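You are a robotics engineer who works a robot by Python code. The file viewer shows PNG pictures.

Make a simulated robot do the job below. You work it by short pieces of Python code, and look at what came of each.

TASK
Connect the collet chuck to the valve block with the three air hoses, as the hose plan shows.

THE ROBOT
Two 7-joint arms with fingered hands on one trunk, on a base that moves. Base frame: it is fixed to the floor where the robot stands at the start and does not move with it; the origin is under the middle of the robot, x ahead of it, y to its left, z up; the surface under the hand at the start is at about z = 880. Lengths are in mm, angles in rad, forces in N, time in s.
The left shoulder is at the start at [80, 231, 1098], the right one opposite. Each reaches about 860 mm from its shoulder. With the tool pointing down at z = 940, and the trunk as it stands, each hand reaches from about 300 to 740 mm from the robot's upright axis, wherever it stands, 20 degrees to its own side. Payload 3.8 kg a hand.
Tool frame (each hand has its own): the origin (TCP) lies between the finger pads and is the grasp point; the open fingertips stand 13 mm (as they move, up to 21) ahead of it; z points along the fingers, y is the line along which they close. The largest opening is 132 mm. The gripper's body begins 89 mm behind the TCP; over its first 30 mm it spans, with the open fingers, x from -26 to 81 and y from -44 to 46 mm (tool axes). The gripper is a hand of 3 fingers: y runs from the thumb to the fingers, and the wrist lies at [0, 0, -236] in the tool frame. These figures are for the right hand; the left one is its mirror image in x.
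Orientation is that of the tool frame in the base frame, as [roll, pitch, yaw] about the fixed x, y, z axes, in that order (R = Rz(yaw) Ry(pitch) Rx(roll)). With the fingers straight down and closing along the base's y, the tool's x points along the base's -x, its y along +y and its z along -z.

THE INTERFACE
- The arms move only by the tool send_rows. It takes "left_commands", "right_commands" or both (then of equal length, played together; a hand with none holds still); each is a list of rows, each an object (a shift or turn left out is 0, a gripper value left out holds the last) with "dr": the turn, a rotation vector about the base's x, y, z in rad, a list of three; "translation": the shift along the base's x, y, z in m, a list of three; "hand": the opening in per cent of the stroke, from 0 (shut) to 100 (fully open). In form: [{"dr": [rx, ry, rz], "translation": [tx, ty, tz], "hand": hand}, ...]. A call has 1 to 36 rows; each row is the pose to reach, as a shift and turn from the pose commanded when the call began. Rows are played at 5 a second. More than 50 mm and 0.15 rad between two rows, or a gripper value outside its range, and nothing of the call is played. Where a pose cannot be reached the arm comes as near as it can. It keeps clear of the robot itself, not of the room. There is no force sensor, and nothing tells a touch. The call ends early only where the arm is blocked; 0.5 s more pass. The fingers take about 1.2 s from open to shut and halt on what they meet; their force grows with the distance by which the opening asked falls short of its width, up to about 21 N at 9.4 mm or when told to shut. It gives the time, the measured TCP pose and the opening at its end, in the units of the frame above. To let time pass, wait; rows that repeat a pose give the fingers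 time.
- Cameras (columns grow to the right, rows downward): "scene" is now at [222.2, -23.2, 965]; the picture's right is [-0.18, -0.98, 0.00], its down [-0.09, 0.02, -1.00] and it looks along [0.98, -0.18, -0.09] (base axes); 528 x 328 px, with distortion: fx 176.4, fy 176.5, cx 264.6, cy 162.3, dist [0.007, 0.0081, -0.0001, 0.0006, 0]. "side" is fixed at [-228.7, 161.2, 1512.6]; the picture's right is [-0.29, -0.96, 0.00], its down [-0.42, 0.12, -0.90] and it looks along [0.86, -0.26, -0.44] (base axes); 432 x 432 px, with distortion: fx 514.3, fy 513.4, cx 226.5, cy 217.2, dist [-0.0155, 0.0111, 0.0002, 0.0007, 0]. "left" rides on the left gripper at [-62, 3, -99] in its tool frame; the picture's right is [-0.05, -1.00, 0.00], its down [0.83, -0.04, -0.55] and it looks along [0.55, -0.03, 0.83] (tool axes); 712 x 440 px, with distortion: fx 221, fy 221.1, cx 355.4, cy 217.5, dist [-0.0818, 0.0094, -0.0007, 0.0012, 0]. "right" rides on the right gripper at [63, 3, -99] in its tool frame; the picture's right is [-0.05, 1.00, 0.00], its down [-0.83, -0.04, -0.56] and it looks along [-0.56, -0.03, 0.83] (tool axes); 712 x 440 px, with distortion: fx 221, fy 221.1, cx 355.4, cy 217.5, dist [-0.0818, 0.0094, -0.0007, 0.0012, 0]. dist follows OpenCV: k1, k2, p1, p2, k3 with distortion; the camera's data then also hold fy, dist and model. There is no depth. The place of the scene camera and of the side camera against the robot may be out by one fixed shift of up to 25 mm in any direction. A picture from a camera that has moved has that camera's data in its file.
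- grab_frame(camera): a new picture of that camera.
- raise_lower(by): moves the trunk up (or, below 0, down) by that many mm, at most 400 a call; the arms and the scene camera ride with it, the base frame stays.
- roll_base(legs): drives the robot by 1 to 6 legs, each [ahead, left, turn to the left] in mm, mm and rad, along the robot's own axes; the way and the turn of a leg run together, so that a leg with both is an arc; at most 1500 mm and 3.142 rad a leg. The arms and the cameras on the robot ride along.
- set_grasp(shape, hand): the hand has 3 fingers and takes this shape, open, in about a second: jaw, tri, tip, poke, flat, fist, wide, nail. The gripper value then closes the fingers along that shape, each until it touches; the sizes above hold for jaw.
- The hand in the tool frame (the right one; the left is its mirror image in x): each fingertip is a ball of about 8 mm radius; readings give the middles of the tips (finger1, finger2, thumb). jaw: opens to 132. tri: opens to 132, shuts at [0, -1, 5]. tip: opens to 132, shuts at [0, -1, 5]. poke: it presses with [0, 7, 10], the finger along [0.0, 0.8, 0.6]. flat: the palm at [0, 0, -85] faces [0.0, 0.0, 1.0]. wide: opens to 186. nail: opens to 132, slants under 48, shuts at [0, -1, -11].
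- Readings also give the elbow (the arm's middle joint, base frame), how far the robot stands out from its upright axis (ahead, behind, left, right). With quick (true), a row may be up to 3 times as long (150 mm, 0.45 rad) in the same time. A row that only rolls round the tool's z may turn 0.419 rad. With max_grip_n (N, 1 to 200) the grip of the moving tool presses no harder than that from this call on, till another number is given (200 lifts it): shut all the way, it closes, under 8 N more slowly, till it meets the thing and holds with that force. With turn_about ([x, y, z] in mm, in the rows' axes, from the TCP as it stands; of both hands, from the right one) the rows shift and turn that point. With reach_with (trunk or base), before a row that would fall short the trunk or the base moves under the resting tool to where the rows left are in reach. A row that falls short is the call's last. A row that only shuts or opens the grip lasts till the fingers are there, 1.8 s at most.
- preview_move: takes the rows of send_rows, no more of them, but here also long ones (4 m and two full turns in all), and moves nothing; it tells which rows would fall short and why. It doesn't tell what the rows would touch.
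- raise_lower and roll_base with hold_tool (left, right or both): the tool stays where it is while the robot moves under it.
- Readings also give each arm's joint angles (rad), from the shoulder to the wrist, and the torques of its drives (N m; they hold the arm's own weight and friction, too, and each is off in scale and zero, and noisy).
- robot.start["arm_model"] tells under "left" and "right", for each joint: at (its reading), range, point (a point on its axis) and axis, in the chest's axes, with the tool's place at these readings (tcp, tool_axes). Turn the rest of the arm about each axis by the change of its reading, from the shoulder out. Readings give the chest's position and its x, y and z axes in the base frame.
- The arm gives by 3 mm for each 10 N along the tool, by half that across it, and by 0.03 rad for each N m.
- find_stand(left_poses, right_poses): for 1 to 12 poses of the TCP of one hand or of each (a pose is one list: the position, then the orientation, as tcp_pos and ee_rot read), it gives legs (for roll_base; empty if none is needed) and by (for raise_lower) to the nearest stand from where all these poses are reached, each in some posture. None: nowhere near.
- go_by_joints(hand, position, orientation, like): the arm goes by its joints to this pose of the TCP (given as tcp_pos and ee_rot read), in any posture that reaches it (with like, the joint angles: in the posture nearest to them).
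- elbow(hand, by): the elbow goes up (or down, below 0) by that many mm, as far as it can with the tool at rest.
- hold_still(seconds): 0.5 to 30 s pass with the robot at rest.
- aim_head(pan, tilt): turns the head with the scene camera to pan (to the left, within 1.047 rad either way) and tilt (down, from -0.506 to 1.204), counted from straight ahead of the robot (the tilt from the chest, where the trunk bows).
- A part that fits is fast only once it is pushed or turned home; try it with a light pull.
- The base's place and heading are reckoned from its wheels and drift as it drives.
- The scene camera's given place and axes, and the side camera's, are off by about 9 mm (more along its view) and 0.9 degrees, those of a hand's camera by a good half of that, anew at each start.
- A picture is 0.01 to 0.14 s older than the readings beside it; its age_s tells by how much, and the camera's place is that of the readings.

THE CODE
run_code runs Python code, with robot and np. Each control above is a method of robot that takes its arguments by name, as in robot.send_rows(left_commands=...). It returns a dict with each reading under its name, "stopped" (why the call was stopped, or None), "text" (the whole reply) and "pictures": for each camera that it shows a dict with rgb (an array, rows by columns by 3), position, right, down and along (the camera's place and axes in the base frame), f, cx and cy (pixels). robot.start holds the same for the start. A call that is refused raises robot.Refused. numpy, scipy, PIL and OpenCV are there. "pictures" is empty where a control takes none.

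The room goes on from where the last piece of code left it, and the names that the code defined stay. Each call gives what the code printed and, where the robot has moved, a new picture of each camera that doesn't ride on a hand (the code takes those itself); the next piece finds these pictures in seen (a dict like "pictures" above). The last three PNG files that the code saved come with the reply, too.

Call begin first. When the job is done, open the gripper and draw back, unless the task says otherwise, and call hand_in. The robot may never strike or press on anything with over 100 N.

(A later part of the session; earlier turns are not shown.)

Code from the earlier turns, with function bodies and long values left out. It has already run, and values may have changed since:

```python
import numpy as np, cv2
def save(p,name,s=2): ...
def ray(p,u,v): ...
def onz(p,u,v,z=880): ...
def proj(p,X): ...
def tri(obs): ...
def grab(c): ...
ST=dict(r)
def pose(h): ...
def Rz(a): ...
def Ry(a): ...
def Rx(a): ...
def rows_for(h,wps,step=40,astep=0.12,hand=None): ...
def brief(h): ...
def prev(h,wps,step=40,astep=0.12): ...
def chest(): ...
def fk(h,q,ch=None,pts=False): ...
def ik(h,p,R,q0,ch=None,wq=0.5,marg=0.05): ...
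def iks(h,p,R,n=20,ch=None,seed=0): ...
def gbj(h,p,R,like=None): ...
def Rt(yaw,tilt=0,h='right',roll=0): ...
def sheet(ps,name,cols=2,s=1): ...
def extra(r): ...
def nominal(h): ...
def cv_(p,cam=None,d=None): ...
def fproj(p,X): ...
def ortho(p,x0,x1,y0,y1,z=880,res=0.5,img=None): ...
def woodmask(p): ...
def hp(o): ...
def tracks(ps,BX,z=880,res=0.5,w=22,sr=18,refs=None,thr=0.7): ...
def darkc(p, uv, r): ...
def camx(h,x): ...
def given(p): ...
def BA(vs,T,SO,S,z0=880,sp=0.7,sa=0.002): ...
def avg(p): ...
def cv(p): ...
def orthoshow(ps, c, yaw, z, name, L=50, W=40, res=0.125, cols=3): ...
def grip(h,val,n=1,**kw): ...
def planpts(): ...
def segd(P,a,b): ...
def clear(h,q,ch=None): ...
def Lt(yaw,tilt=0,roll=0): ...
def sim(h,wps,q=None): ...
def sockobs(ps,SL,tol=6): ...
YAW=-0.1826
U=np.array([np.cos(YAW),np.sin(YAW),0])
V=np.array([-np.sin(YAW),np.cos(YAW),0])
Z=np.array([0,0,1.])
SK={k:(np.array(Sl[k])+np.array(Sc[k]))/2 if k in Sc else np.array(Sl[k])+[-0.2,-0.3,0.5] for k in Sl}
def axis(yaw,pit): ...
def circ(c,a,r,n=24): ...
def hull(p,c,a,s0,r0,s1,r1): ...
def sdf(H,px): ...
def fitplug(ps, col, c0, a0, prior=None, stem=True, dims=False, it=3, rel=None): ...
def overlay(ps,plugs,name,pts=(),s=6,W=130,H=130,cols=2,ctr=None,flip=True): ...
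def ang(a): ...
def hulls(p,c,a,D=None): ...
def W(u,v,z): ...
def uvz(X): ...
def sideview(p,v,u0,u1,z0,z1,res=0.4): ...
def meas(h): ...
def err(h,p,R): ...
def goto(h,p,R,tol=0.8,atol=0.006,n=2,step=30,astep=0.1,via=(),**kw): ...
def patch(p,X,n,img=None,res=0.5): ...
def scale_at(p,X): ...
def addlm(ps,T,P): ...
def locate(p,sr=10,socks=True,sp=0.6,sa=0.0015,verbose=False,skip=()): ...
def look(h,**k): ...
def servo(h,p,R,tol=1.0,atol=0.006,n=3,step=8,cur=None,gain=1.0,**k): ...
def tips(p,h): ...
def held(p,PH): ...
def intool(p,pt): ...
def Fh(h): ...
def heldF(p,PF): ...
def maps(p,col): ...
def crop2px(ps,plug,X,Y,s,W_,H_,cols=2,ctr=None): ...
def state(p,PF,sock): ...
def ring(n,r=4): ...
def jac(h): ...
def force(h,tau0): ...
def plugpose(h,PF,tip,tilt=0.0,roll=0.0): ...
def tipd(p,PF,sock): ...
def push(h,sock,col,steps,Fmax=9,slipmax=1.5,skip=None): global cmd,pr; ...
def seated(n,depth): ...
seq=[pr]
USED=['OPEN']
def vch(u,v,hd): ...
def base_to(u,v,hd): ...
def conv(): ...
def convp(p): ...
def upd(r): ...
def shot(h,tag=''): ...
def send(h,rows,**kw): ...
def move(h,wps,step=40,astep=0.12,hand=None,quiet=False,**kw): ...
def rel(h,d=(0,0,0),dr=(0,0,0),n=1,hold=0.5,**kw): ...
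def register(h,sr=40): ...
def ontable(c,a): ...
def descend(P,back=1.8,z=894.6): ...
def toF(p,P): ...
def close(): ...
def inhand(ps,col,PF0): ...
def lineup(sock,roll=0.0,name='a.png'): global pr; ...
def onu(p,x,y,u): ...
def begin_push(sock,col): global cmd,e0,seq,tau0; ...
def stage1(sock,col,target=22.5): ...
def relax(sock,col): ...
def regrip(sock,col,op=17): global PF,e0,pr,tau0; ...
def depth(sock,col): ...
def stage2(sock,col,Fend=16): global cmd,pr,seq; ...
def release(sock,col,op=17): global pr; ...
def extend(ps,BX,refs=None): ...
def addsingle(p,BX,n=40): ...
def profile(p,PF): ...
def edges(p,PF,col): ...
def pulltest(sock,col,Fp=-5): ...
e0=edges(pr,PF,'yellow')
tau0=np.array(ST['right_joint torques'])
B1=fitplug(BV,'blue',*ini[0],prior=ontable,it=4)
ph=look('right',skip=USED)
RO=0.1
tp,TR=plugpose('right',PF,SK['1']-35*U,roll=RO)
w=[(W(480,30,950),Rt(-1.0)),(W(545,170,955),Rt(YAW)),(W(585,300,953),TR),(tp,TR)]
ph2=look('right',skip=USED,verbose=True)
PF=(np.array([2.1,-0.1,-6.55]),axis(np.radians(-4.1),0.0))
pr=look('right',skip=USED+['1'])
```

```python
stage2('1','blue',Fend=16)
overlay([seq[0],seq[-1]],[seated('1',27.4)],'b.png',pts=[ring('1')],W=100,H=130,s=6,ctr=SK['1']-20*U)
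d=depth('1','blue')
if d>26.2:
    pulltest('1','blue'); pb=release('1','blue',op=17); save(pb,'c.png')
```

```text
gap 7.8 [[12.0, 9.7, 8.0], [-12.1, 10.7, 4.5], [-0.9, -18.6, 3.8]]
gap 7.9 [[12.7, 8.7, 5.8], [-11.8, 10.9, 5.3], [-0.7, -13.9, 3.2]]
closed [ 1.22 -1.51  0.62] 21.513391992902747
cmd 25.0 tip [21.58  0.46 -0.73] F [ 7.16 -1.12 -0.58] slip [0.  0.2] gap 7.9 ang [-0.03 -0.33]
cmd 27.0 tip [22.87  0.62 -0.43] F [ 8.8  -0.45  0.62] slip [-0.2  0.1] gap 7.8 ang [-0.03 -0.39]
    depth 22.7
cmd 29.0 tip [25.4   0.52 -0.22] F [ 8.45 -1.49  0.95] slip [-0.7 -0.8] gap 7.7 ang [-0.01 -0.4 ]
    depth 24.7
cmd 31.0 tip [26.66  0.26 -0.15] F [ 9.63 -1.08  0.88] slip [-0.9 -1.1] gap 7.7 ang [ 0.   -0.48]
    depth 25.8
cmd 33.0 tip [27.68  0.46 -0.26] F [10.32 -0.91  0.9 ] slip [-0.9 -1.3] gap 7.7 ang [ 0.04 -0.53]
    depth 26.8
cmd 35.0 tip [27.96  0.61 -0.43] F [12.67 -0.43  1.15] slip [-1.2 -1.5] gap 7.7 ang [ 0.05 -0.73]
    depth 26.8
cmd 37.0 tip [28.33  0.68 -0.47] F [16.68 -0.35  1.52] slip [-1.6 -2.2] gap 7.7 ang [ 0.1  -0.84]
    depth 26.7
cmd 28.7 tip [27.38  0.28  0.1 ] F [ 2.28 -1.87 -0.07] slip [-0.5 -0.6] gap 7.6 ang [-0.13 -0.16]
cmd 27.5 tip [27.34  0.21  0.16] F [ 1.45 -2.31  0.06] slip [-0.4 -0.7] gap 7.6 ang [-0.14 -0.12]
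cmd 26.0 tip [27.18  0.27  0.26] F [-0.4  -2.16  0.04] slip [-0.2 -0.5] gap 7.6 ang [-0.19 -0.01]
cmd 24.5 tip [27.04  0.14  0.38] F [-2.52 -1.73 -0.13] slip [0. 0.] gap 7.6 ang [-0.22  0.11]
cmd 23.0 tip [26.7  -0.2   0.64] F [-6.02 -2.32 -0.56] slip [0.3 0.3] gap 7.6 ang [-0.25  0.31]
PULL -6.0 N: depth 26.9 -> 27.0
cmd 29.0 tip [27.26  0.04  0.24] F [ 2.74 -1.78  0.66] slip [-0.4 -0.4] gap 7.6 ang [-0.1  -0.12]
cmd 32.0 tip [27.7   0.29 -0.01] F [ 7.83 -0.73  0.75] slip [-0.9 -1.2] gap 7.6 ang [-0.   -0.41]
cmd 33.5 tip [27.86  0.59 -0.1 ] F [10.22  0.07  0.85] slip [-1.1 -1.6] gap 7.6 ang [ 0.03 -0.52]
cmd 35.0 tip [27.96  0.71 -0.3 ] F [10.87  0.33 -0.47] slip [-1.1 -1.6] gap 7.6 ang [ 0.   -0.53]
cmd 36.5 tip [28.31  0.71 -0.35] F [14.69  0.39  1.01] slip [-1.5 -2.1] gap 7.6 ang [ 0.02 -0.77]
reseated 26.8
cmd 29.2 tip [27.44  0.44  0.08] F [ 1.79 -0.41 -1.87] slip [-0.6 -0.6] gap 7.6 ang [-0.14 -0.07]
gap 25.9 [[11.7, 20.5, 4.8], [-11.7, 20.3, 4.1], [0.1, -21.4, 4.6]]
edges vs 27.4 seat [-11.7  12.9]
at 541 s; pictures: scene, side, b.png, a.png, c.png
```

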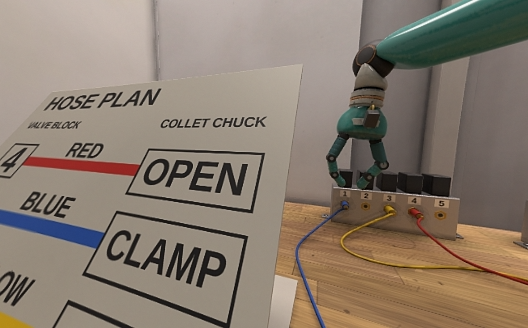

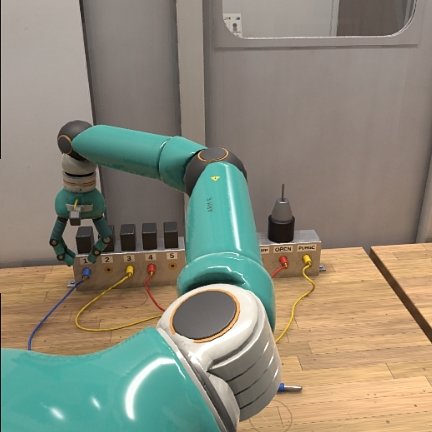

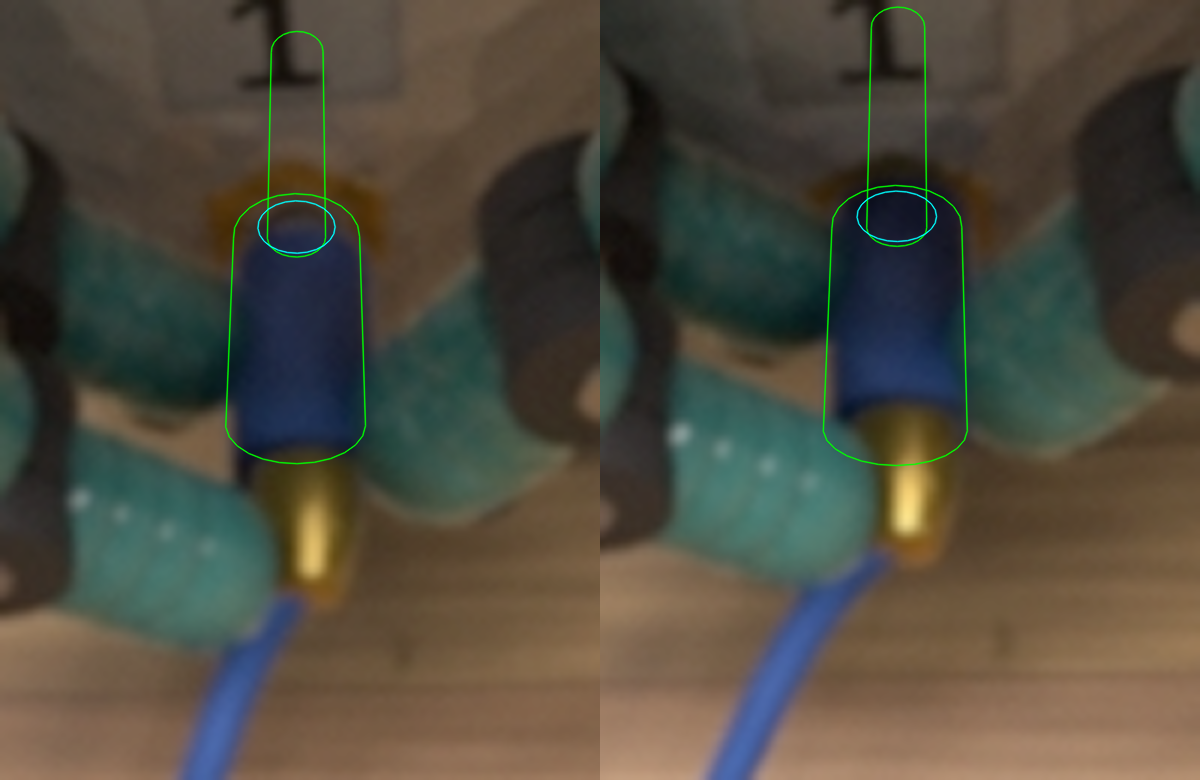

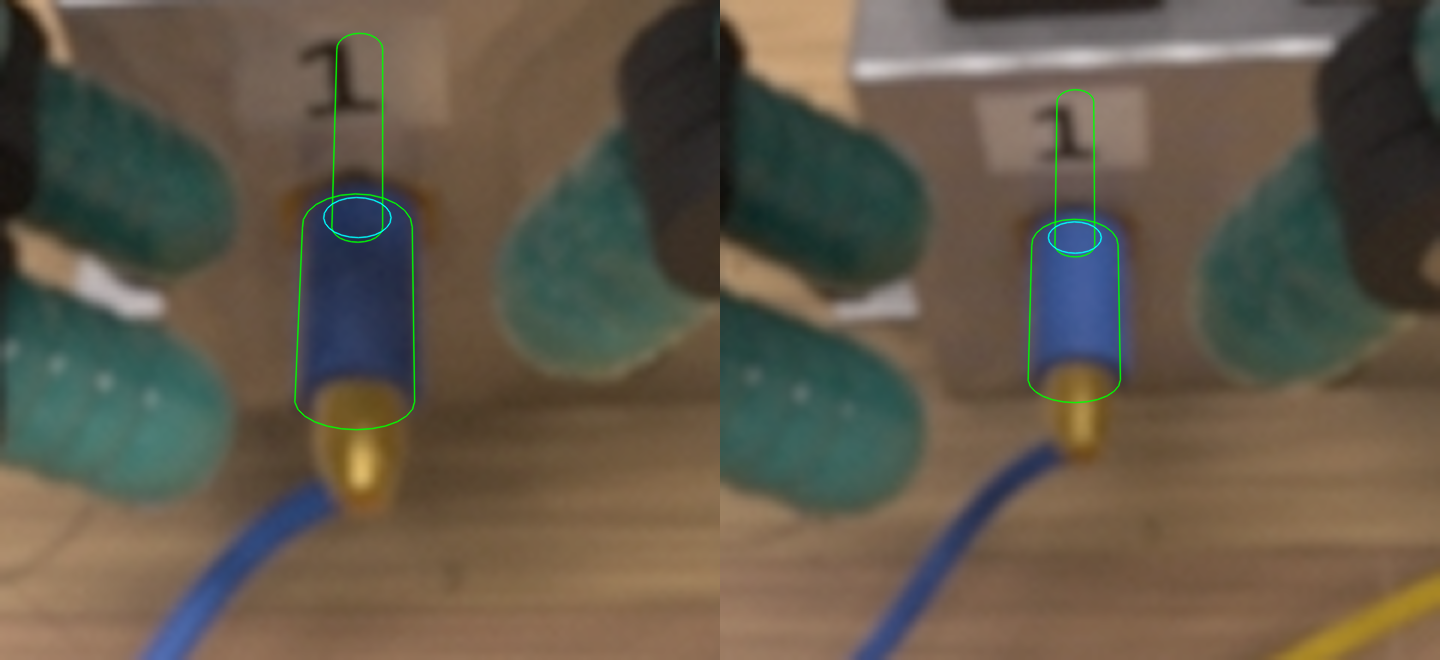

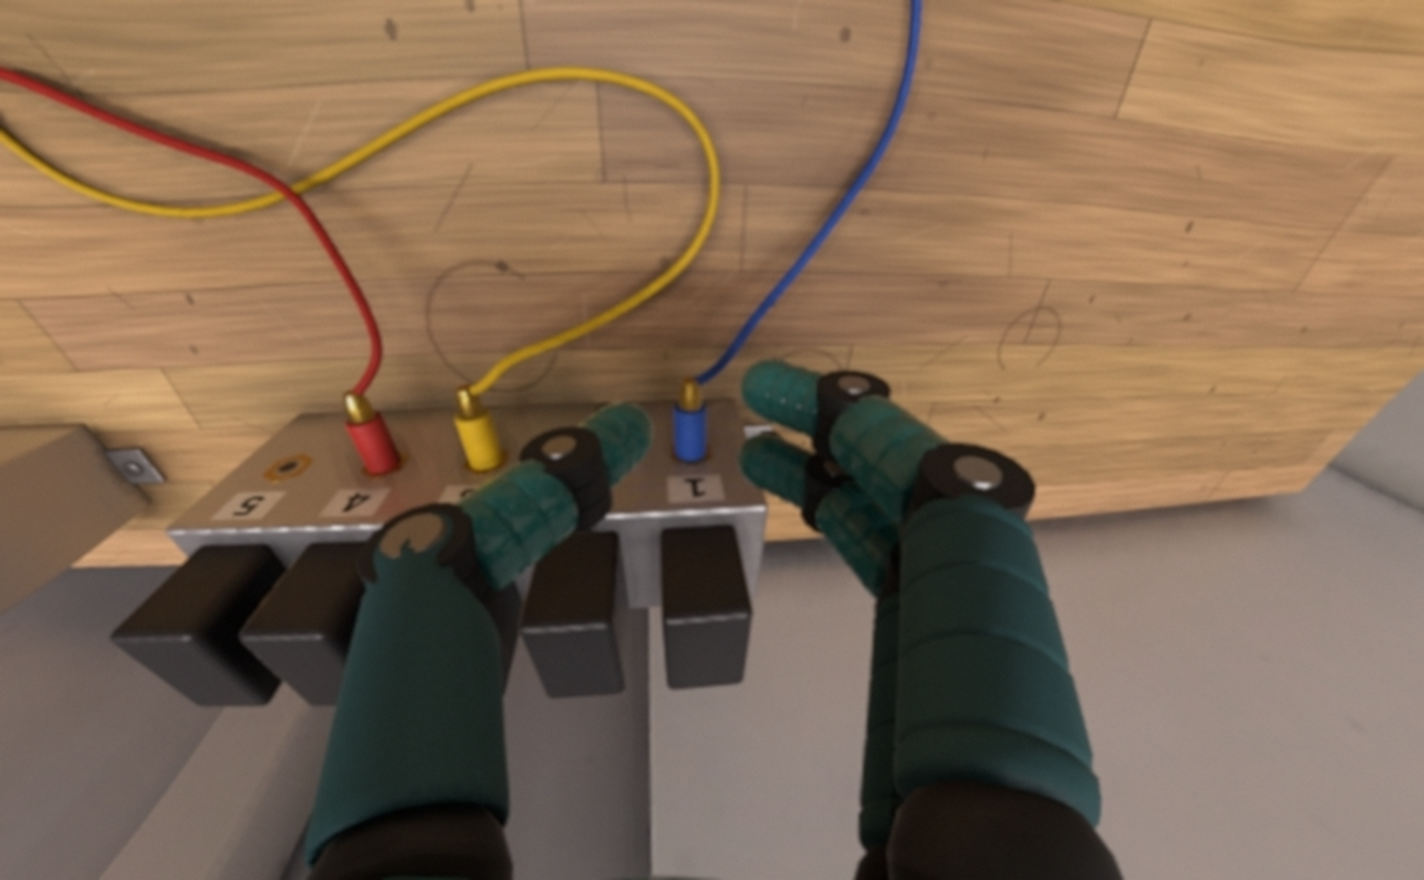

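```python
grip('right',35)
w=[(W(570,200,1000),Rt(YAW)),(W(460,20,990),Rt(-0.6)),(W(400,-10,960),Rt(-0.9))]; sim('right',w+[(B1[0]+[0,0,35],Rt(-1.92)),(B1[0]+[0,0,7],Rt(-1.92))])
move('right',w,step=30); upd(robot.hold_still(seconds=0.5)); v0=look('right',skip=USED,verbose=True)
B1n=fitplug([v0],'blue',*B1,prior=ontable,it=4); print(uvz(B1n[0]),np.degrees(ang(B1n[1])))
overlay([v0],[B1n],'a.png',W=160,H=140,s=5); save(v0,'b.png')
prev('right',[(B1[0]+[0,0,35],Rt(-1.92)),(B1[0]+[0,0,7],Rt(-1.92))]);
```

```text
gap 47.5 [[12.0, 31.4, 5.8], [-12.8, 30.4, 5.6], [-0.1, -32.6, 3.8]]
[ 596.84   93.17 1000.  ] q [ 1.79  1.27 -1.41  1.68  1.79 -1.52 -0.45] err 0.0 clear [323. 207. 157.] elbow [ 397. -129. 1245.]
[455.98 -63.86 990.  ] q [ 1.7   1.94 -1.46  2.18  1.82 -1.41 -0.23] err 0.0 clear [348. 241. 195.] elbow [ 219. -242. 1268.]
[391.53 -82.47 960.  ] q [ 1.63  2.14 -1.54  2.38  1.76 -1.29  0.04] err 0.0 clear [348. 358. 320.] elbow [ 155. -249. 1274.]
[356.14 -97.84 922.19] q [ 1.53  2.23 -1.64  2.46  1.64 -1.14  1.03] err 0.0 clear [348. 362. 324.] elbow [ 127. -246. 1281.]
[356.14 -97.84 894.19] q [ 1.49  2.18 -1.7   2.45  1.55 -1.05  1.08] err 0.0 clear [348. 378. 341.] elbow [ 143. -248. 1278.]
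right t 546.0 pos [390.96, -82.33, 960.2] rot [3.14, 0.0, 2.2406] gap 47.4 
  q [1.676, 2.145, -1.578, 2.382, 1.747, -1.293, 0.047] elbow [154.7, -251.7, 1272.0] chest [64.0, 285.2, 1161.5]
  locate right 67 ['5'] [-0.27 -0.18 -0.7 ] [1.1 1.1 0. ] rms px 0.14
[368.26 -31.62 887.15] [-109.63    0.72]
10 every row is in reach
right fingertips at the last pose, as now bent (base frame): [[392.0, -97.0, 889.0], [384.0, -119.0, 889.0], [327.0, -86.0, 890.0]]
at 547 s; pictures: scene, side, a.png, b.png
```

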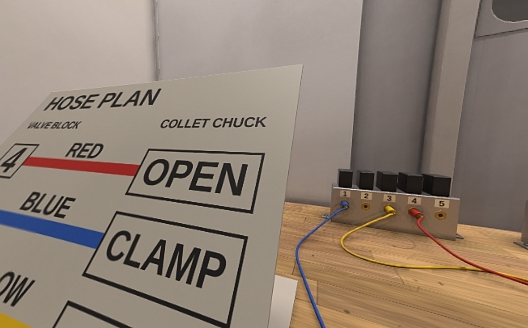

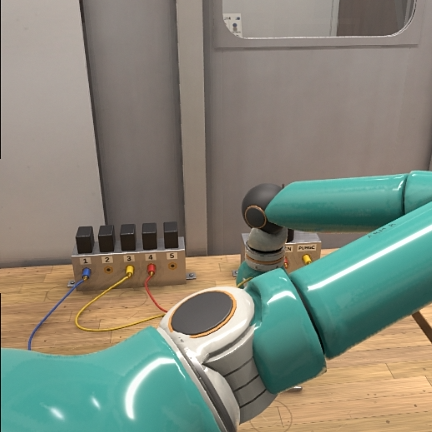

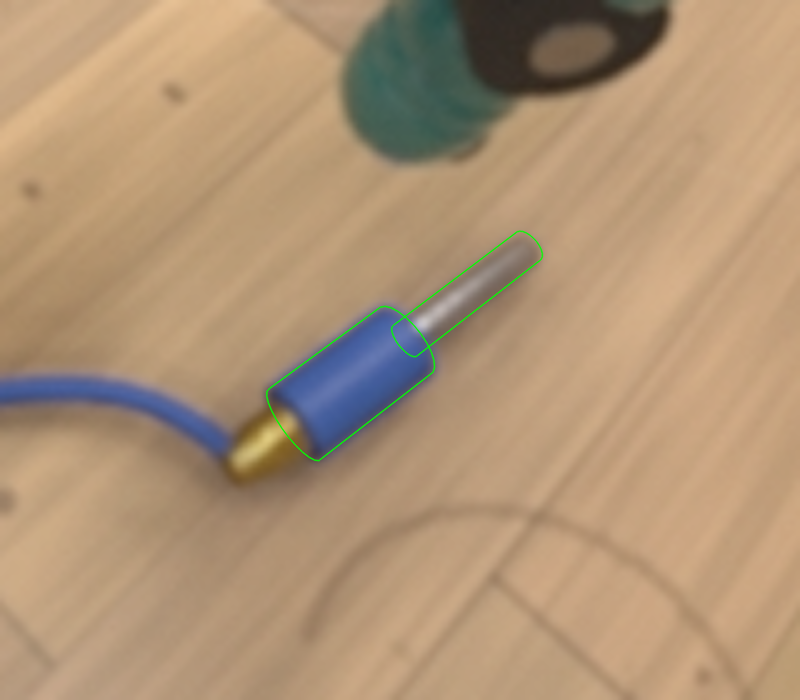

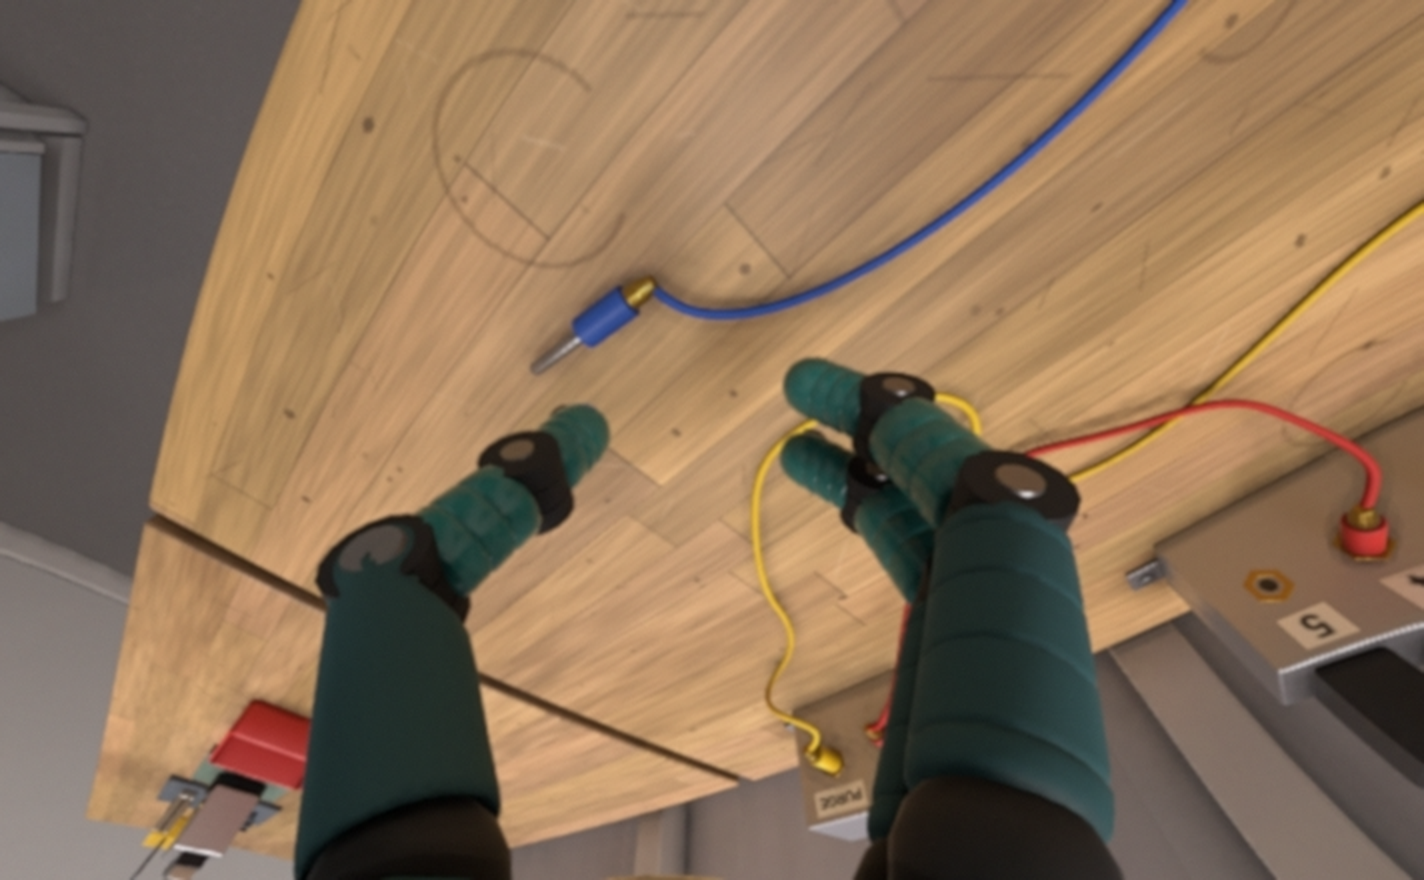

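```python
grip('right',19)
gy=ang(B1n[1])[0]; move('right',[(B1n[0]+[0,0,32],Rt(gy))],step=15,astep=0.1,quiet=True); upd(robot.hold_still(seconds=0.5)); brief('right')
v=look('right',skip=USED,verbose=True); B1n=fitplug([v0,v],'blue',*B1n,prior=ontable); print(uvz(B1n[0]),np.degrees(ang(B1n[1])))
pg=descend(B1n,z=894.4); PF0=toF(pg,B1n); print(PF0[0],np.degrees(ang(PF0[1])))
assert abs(PF0[0][0]-1.8)<1.3 and abs(PF0[0][1])<1.5 and -8.5<PF0[0][2]<-6
close(); pg2=look('right',skip=USED); PF0=toF(pg2,B1n); print(PF0[0],np.degrees(ang(PF0[1])))
rel('right',(0,0,32),n=4); ph=look('right',skip=USED)
PF=inhand([ph],'blue',PF0); print(edges(ph,PF,'blue'))
overlay([intool(pg,pg),intool(ph,ph)],[PF],'a.png',W=110,H=120,s=7)
```

```text
gap 22.6 [[12.3, 19.7, 4.4], [-11.9, 19.0, 5.0], [0.2, -20.6, 3.7]]
right t 551.2 pos [357.33, -96.45, 921.6] rot [-3.14, -0.001, 1.2236] gap 25.1 
  q [1.552, 2.222, -1.656, 2.456, 1.635, -1.143, 1.037] elbow [129.7, -242.5, 1277.1] chest [63.8, 285.1, 1161.2]
  locate right 46 [] [-0.11  0.35 -1.26] [ 0.7  0.3 -0.5] rms px 0.20
[368.15 -31.69 887.18] [-109.95    0.24]
right at uvz [368.92 -29.35 908.5 ] err [-0.58 -0.47 -0.1 ] [-2. -2. -1.] (40, []) t 553.5
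right at uvz [367.74 -30.74 896.95] err [ 0.84  0.68 -0.05] [1. 4. 0.] (28, []) t 554.8
right at uvz [368.26 -29.39 893.93] err [ 0.08 -0.55  0.47] [ 1.  4. -1.] (27, []) t 555.7
[ 2.29  0.24 -6.74] [-0.03  0.26]
gap 8.8 [[12.6, 12.7, 5.2], [-12.3, 12.6, 5.6], [0.6, -12.9, 4.6]]
gap 8.3 [[11.9, 12.5, 4.6], [-12.7, 11.9, 5.5], [0.5, -11.7, 4.2]]
[ 2.36  0.26 -6.92] [-0.03  0.28]
in hand [ 2.5   0.24 -6.42] [-4.03 -0.19] tip [42.9  -2.61 -6.55]
[-13.2  11.4]
at 560 s; pictures: scene, side, a.png
```

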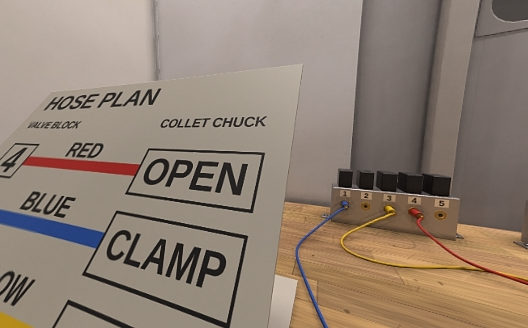

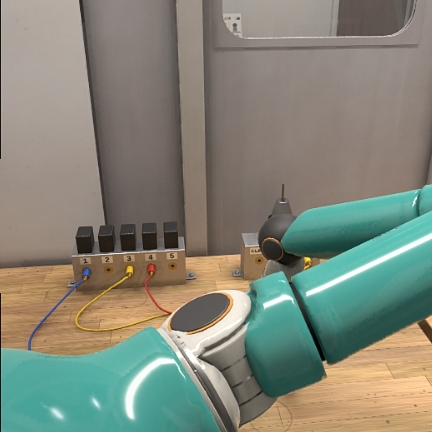

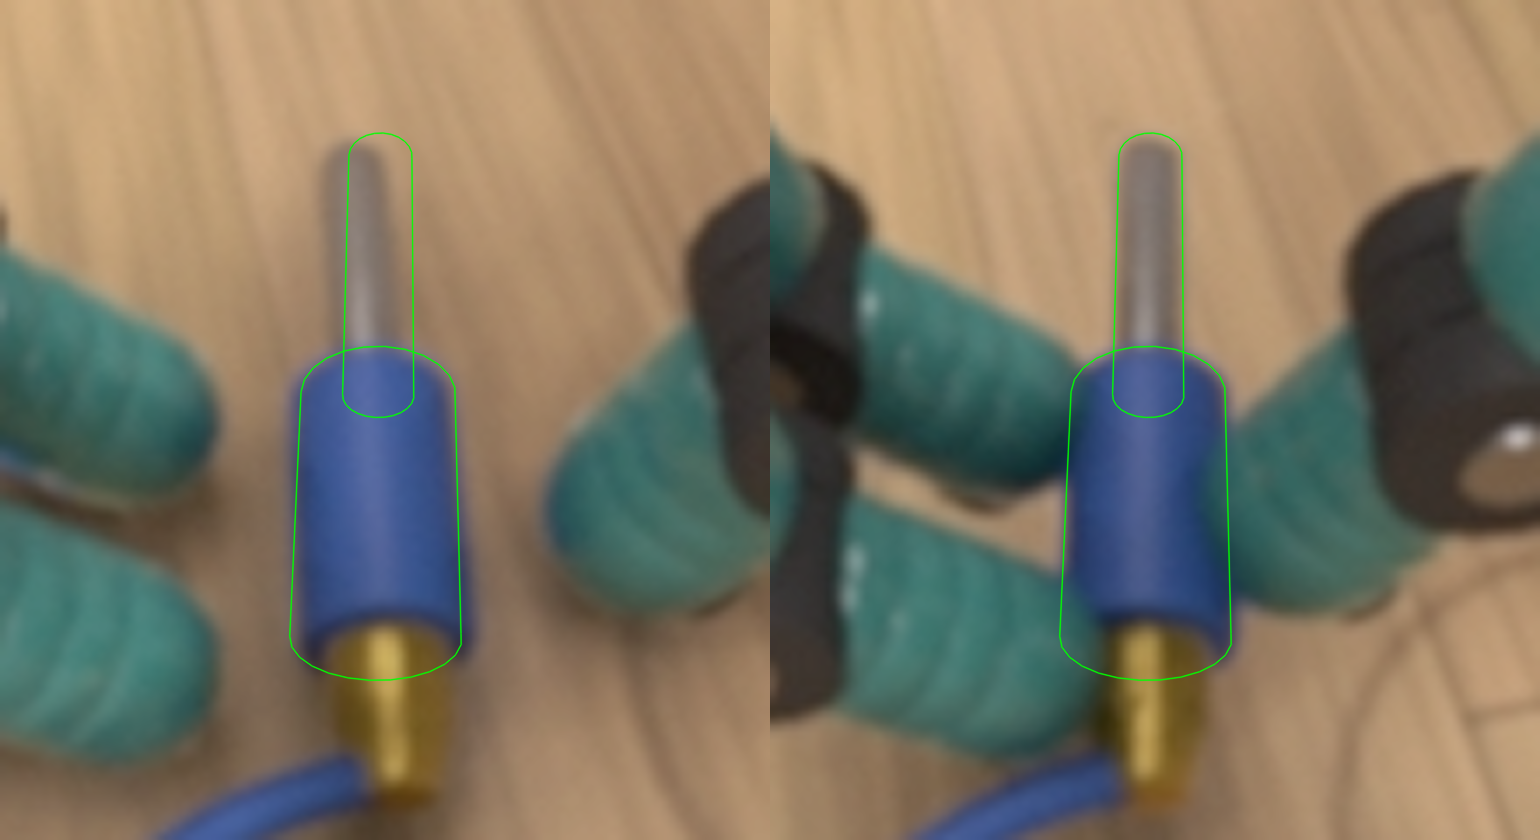

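```python
RO=-0.14
tp,TR=plugpose('right',PF,SK['CLAMP']-18*U+22*Z,roll=RO)
w=[(W(420,-45,945),Rt(-1.4)),(W(500,-58,960),Rt(YAW-0.2)),(W(570,-58,962),TR),(tp,TR)]; sim('right',w+[(tp+58*U-22*Z,TR)])
move('right',w,step=16,astep=0.09); upd(robot.hold_still(seconds=0.5))
ph2=look('right',skip=USED,verbose=True); print(edges(ph,PF,'blue'),edges(ph2,PF,'blue'))
save(ph2,'b.png'); overlay([intool(ph2,ph2)],[PF],'a.png',W=110,H=120,s=7)
```

```text
[ 404.85 -120.52  945.  ] q [ 1.59  2.15 -1.59  2.27  1.74 -1.23  0.4 ] err 0.0 clear [348. 384. 347.] elbow [ 151. -249. 1275.]
[ 481.16 -147.83  960.  ] q [ 1.63  1.98 -1.57  1.95  1.81 -1.31 -0.75] err 0.0 clear [348. 395. 359.] elbow [ 207. -245. 1265.]
[ 549.99 -160.54  962.  ] q [ 1.66  1.75 -1.57  1.71  1.7  -1.43 -1.  ] err 0.0 clear [348. 399. 364.] elbow [ 278. -225. 1253.]
[ 616.91 -172.48  959.05] q [ 1.66  1.55 -1.56  1.36  1.72 -1.45 -1.15] err 0.0 clear [348. 423. 390.] elbow [ 332. -197. 1238.]
[ 673.95 -183.01  937.05] q [ 1.62  1.34 -1.56  0.98  1.74 -1.44 -1.32] err 0.0 clear [347. 419. 418.] elbow [ 383. -156. 1211.]
right t 566.3 pos [617.95, -172.76, 958.5] rot [-2.998, -0.004, 3.0286] gap 8.3 
  q [1.628, 1.539, -1.536, 1.356, 1.705, -1.456, -1.147] elbow [332.8, -193.5, 1237.4] chest [62.0, 286.2, 1164.2]
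  locate right 43 ['CLAMP', '5'] [ 0.76 -0.42  0.12] [ 0.2  0.2 -1.7] rms px 0.22
[-13.2  11.4] [-13.4  10.7]
at 567 s; pictures: scene, side, b.png, a.png
```

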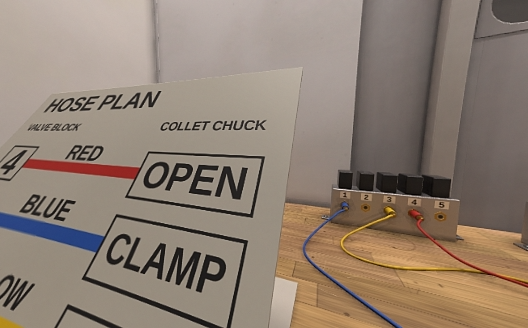

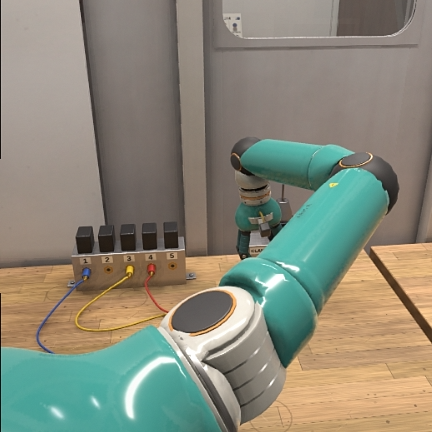

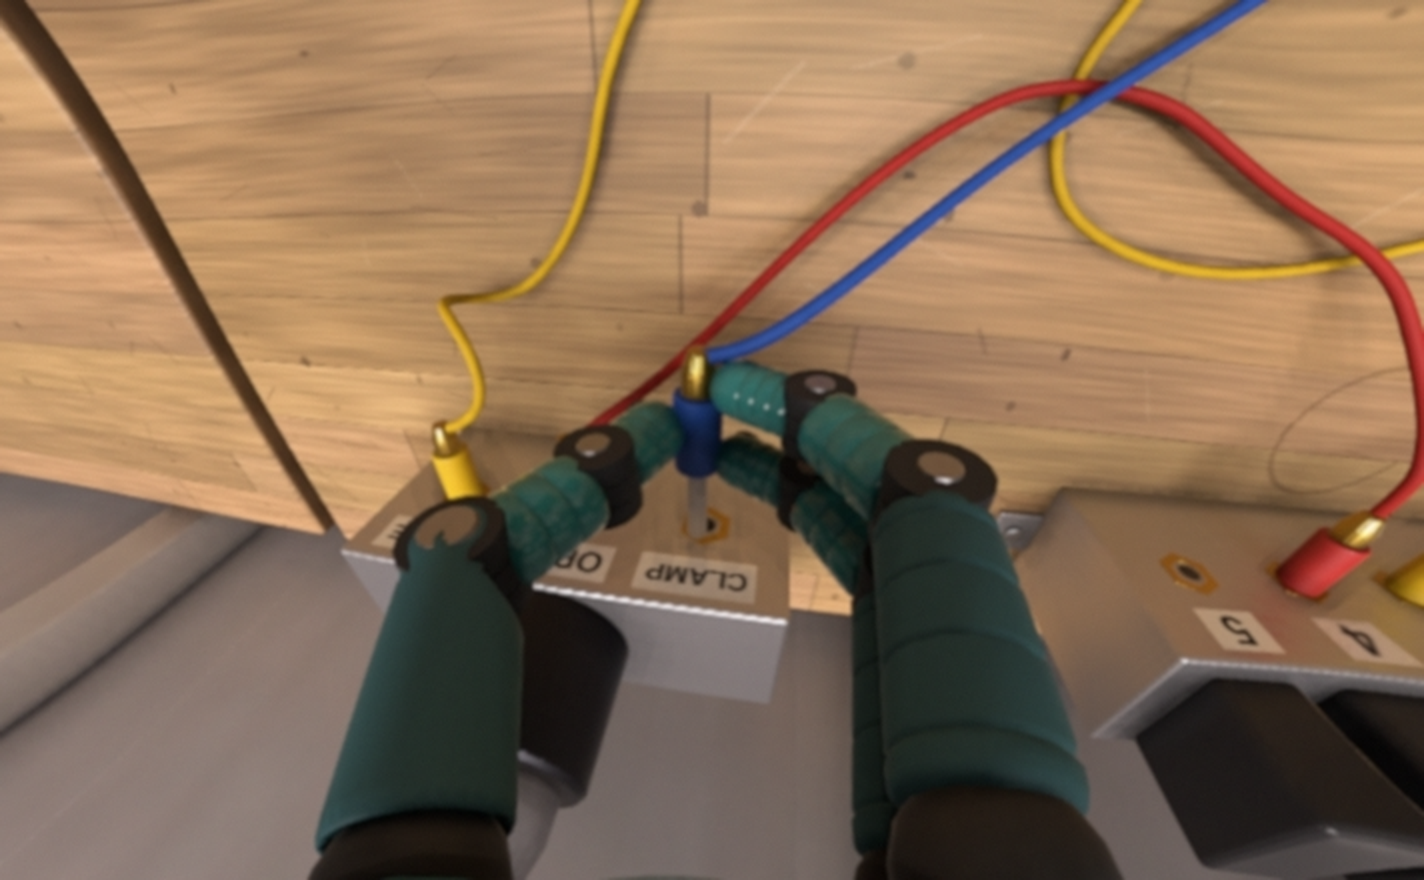

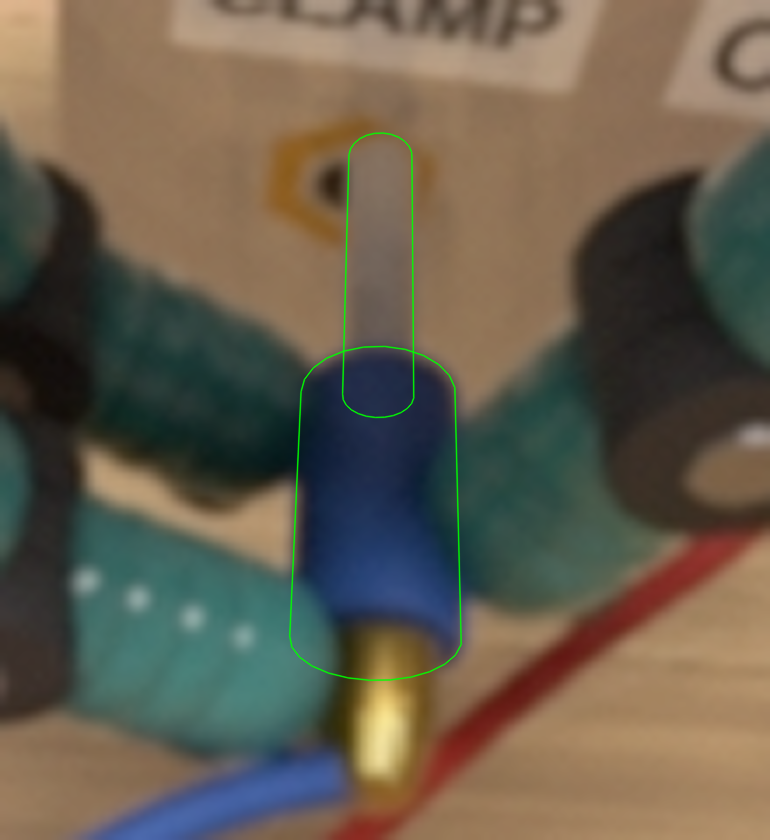

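```python
PF=(np.array([2.3,0.0,-6.6]),axis(np.radians(-3.9),0.0))
tp,TR=plugpose('right',PF,SK['CLAMP']-6*U+8*Z,roll=RO)
pr=servo('right',tp,TR,tol=1.5,n=1,cur=ph2,skip=USED+['CLAMP'])
lineup('CLAMP',roll=RO,name='b.png')
begin_push('CLAMP','blue'); push('right','CLAMP','blue',[3.5,3.5,3.5],Fmax=3)
overlay(seq[-3:],[],'a.png',pts=[ring('CLAMP')],W=100,H=130,s=5,ctr=SK['CLAMP']-20*U,cols=3)
```

```text
right at uvz [651.08 -57.9  946.36] err [-0.78  0.75 -1.15] [-3. -2.  1.] (43, ['5']) t 568.2
right at uvz [651.29 -57.11 937.24] err [-0.14 -0.17 -0.04] [ 2.  1. -5.] (38, ['CLAMP', '5']) t 574.0
  tip-socket (u,v,z) [-4.88  0.38  0.1 ] angle [0.26 0.08] gap 8.3 tau [13.79, 4.22, 3.77, -1.72, -0.06, -0.11, 0.01]
cmd -1.4 tip [-2.06 -0.24  0.14] F [0.05 0.09 0.25] slip [0. 0.] gap 8.3 ang [0.25 0.08]
cmd 2.1 tip [ 2.42 -0.39  0.  ] F [0.04 0.01 0.32] slip [ 0.  -0.1] gap 8.3 ang [0.25 0.05]
cmd 5.6 tip [5.15 0.44 0.06] F [0.09 0.36 0.57] slip [ 0.  -0.1] gap 8.2 ang [0.23 0.14]
at 577 s; pictures: scene, side, b.png, a.png
```

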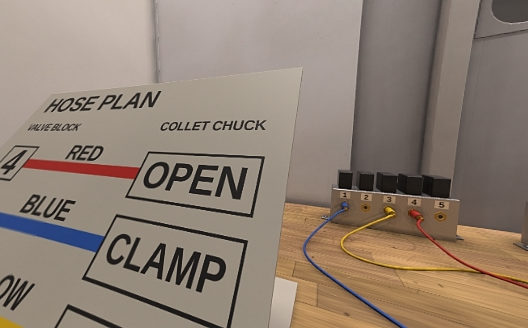

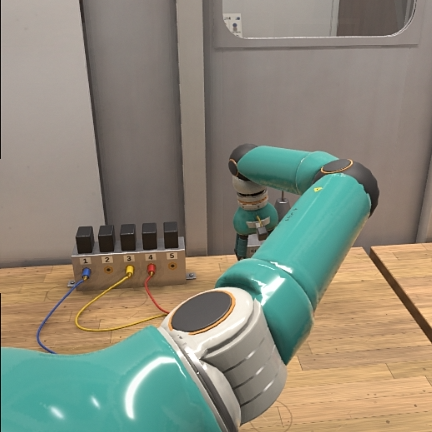

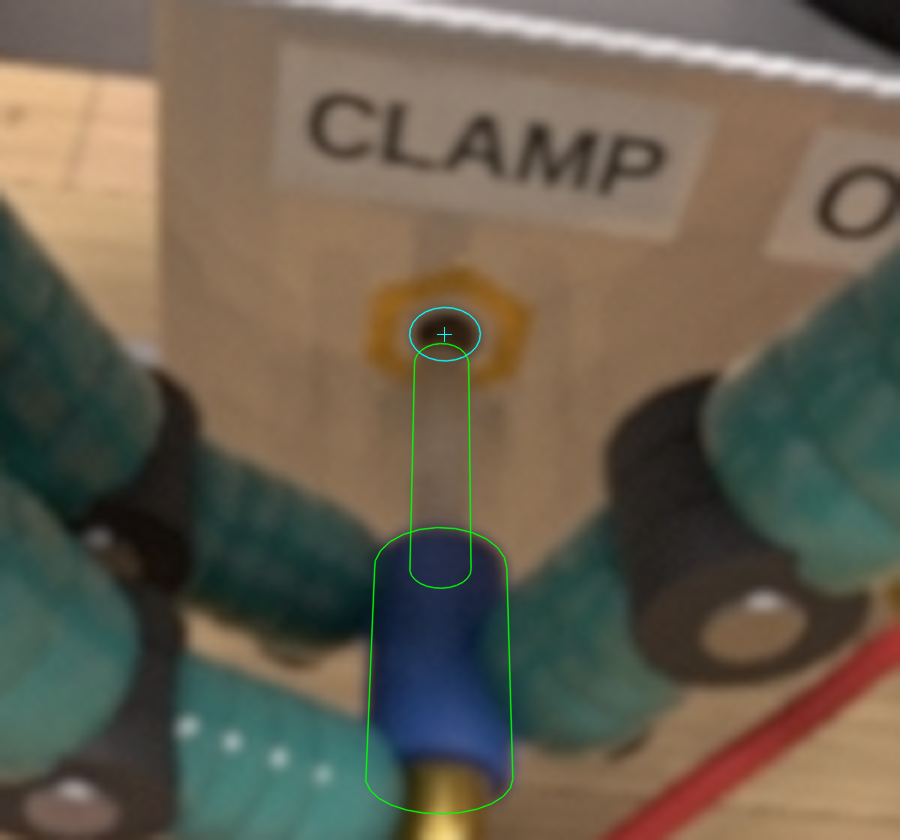

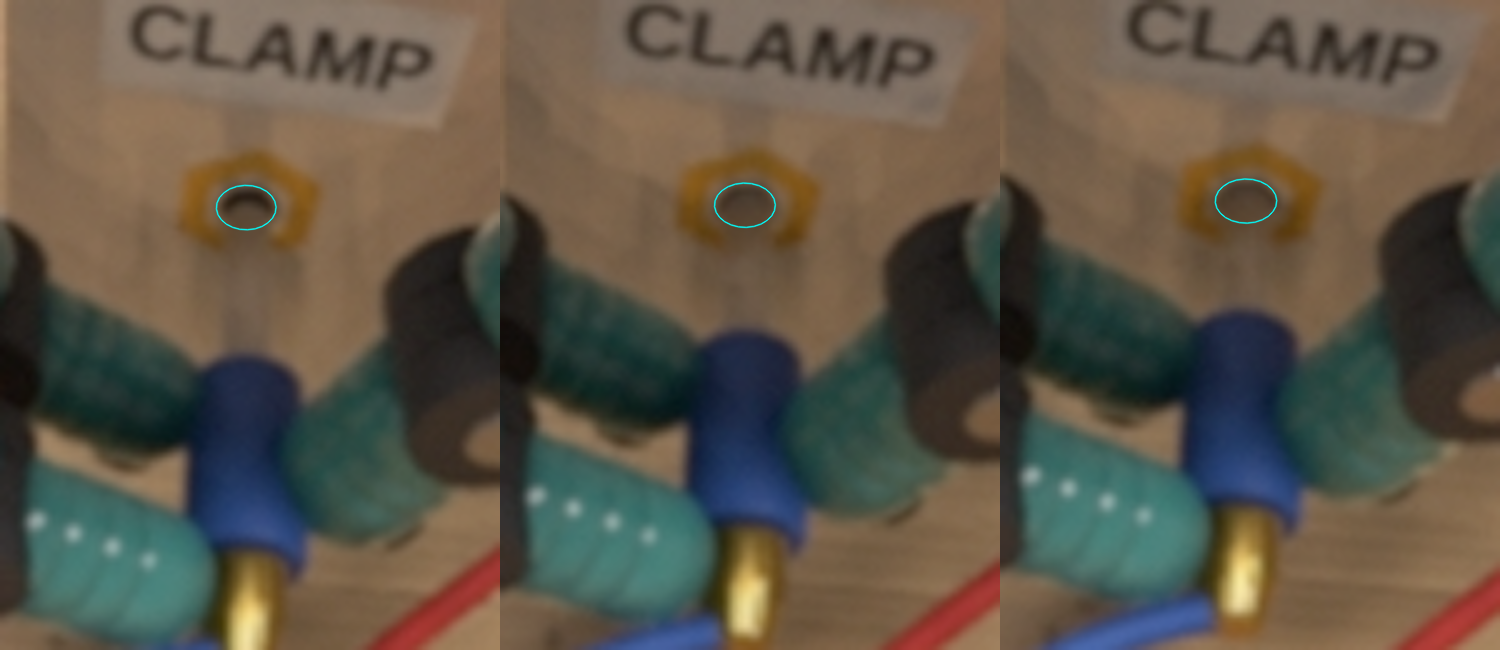

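```python
stage1('CLAMP','blue',target=21.5); dep=regrip('CLAMP','blue',op=17)
```

```text
cmd 8.6 tip [ 8.09 -0.11  0.11] F [ 0.37 -0.17  0.42] slip [ 0.  -0.1] gap 8.2 ang [0.27 0.11]
cmd 11.6 tip [10.04 -0.4  -0.1 ] F [ 3.12 -0.42  0.74] slip [ 0.  -0.3] gap 8.1 ang [ 0.38 -0.  ]
cmd 14.6 tip [13.25 -0.41  0.14] F [ 2.52 -0.41  0.69] slip [-0.2 -0.2] gap 8.2 ang [0.38 0.02]
cmd 17.6 tip [15.87 -0.34  0.34] F [ 3.09 -0.53  0.97] slip [ 0.1 -0.1] gap 8.2 ang [ 0.29 -0.03]
cmd 19.6 tip [16.71 -0.39  0.33] F [ 4.79 -0.55  0.65] slip [-0.1 -0.3] gap 8.2 ang [ 0.29 -0.09]
cmd 21.6 tip [17.9  -0.58  0.07] F [ 7.78 -0.71  1.03] slip [-0.7 -0.5] gap 8.2 ang [ 0.41 -0.21]
cmd 23.6 tip [18.98 -0.55 -0.03] F [10.02 -0.88  1.12] slip [-0.5 -0.7] gap 8.2 ang [ 0.35 -0.47]
cmd 25.6 tip [21.11 -0.44 -0.02] F [ 9.92 -0.68 -0.75] slip [-0.8 -0.7] gap 8.3 ang [ 0.3  -0.36]
cmd 27.6 tip [24.4  -0.45  0.38] F [ 8.23 -0.46  0.75] slip [-0.4 -0.5] gap 8.3 ang [ 0.28 -0.28]
cmd 23.5 tip [23.64 -0.12  0.48] F [-1.47  1.46 -2.14] slip [0.3 0.3] gap 8.2 ang [0.28 0.27]
gap 23.5 [[11.6, 19.9, 5.5], [-11.9, 19.6, 4.3], [-0.2, -20.8, 4.6]]
right at uvz [674.09 -57.37 935.9 ] err [-0.37  0.22  0.69] [ 1. -2.  1.] (31, ['5']) t 590.4
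depth 23.94133785487194 [ 8.3  -0.54 -5.31] [-13.   11.9]
at 590 s; pictures: scene, side, a.png
```

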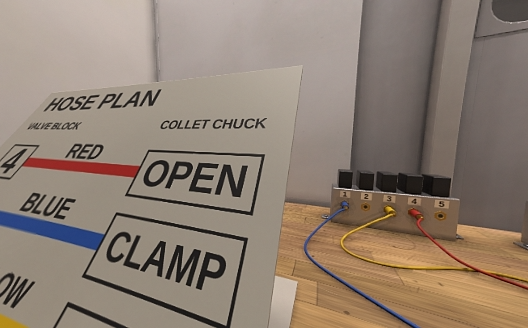

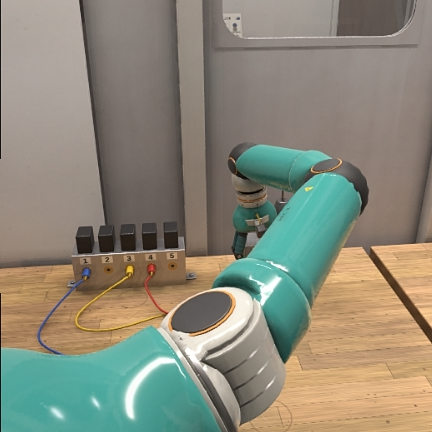

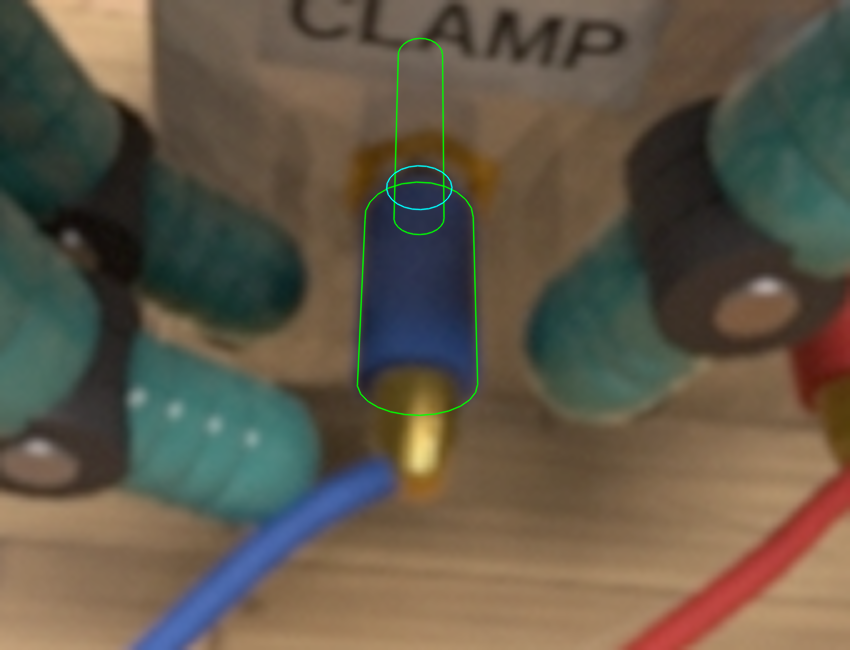

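```python
stage2('CLAMP','blue',Fend=15)
overlay([seq[0],seq[-1]],[seated('CLAMP',27.4)],'b.png',pts=[ring('CLAMP')],W=100,H=130,s=6,ctr=SK['CLAMP']-20*U)
d=depth('CLAMP','blue')
if d>26.2:
    pulltest('CLAMP','blue'); pb=release('CLAMP','blue',op=17); save(pb,'c.png')
```

```text
gap 9.3 [[12.3, 11.6, 7.2], [-11.9, 11.4, 5.4], [-0.5, -17.3, 4.3]]
gap 8.5 [[12.9, 8.5, 6.6], [-12.1, 9.8, 5.1], [0.1, -13.5, 3.1]]
closed [ 1.33 -1.13  0.41] 23.901428834253576
cmd 27.4 tip [23.95  0.36  0.12] F [ 6.56 -2.24  0.85] slip [ 0.  -0.6] gap 8.6 ang [ 0.02 -0.23]
cmd 29.4 tip [24.18  0.29  0.06] F [ 8.54 -2.97  1.03] slip [-0.1 -0.8] gap 8.6 ang [ 0.06 -0.33]
    depth 24.1
cmd 31.4 tip [25.38  0.22  0.07] F [11.12 -2.89  1.45] slip [-0.7 -1. ] gap 8.5 ang [ 0.01 -0.47]
    depth 24.7
cmd 33.4 tip [26.31  0.29  0.42] F [12.   -2.8   2.65] slip [-0.9 -1.6] gap 8.5 ang [ 0.01 -0.48]
    depth 25.4
cmd 35.4 tip [29.21  0.09  0.21] F [12.82 -2.86  2.04] slip [-1.  -1.7] gap 8.5 ang [-0.05 -0.56]
    depth 28.2
cmd 37.4 tip [29.43  0.06  0.02] F [15.53 -2.5   3.21] slip [-1.4 -2.3] gap 8.5 ang [-0.06 -0.74]
    depth 28.0
cmd 29.6 tip [28.68  0.3   0.38] F [ 4.2  -1.51  1.05] slip [-0.3 -0.8] gap 8.5 ang [ 0.05 -0.08]
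cmd 27.5 tip [28.49  0.47  0.65] F [ 1.61 -0.65  0.62] slip [-0.2 -0.7] gap 8.5 ang [-0.   0.1]
cmd 26.0 tip [28.2   0.51  0.83] F [-2.15 -1.02  0.26] slip [ 0.2 -0.7] gap 8.4 ang [0.02 0.28]
cmd 24.5 tip [28.06  0.53  1.04] F [-4.31 -1.31  0.51] slip [ 0.4 -0.6] gap 8.4 ang [0.03 0.4 ]
PULL -4.3 N: depth 28.3 -> 28.5
cmd 30.5 tip [28.7   0.29  0.66] F [ 6.54 -2.17  1.5 ] slip [-0.6 -1.2] gap 8.4 ang [-0.05 -0.14]
cmd 33.5 tip [29.08  0.29  0.33] F [10.49 -2.2   1.92] slip [-0.9 -1.6] gap 8.4 ang [-0.16 -0.41]
cmd 35.0 tip [29.25  0.21  0.46] F [12.59 -1.89  1.89] slip [-1.2 -1.8] gap 8.4 ang [-0.17 -0.52]
reseated 28.0
cmd 28.7 tip [28.56  0.62  1.09] F [ 2.71 -0.3   1.03] slip [-0.4 -0.9] gap 8.4 ang [-0.05  0.06]
cmd 27.4 tip [28.52  0.63  1.11] F [ 1.27 -0.34  0.76] slip [-0.4 -0.9] gap 8.4 ang [-0.03  0.1 ]
gap 23.4 [[12.8, 19.9, 4.9], [-11.7, 19.9, 5.0], [1.0, -21.4, 3.3]]
edges vs 27.4 seat [-10.7  13.4]
at 613 s; pictures: scene, side, b.png, a.png, c.png
```

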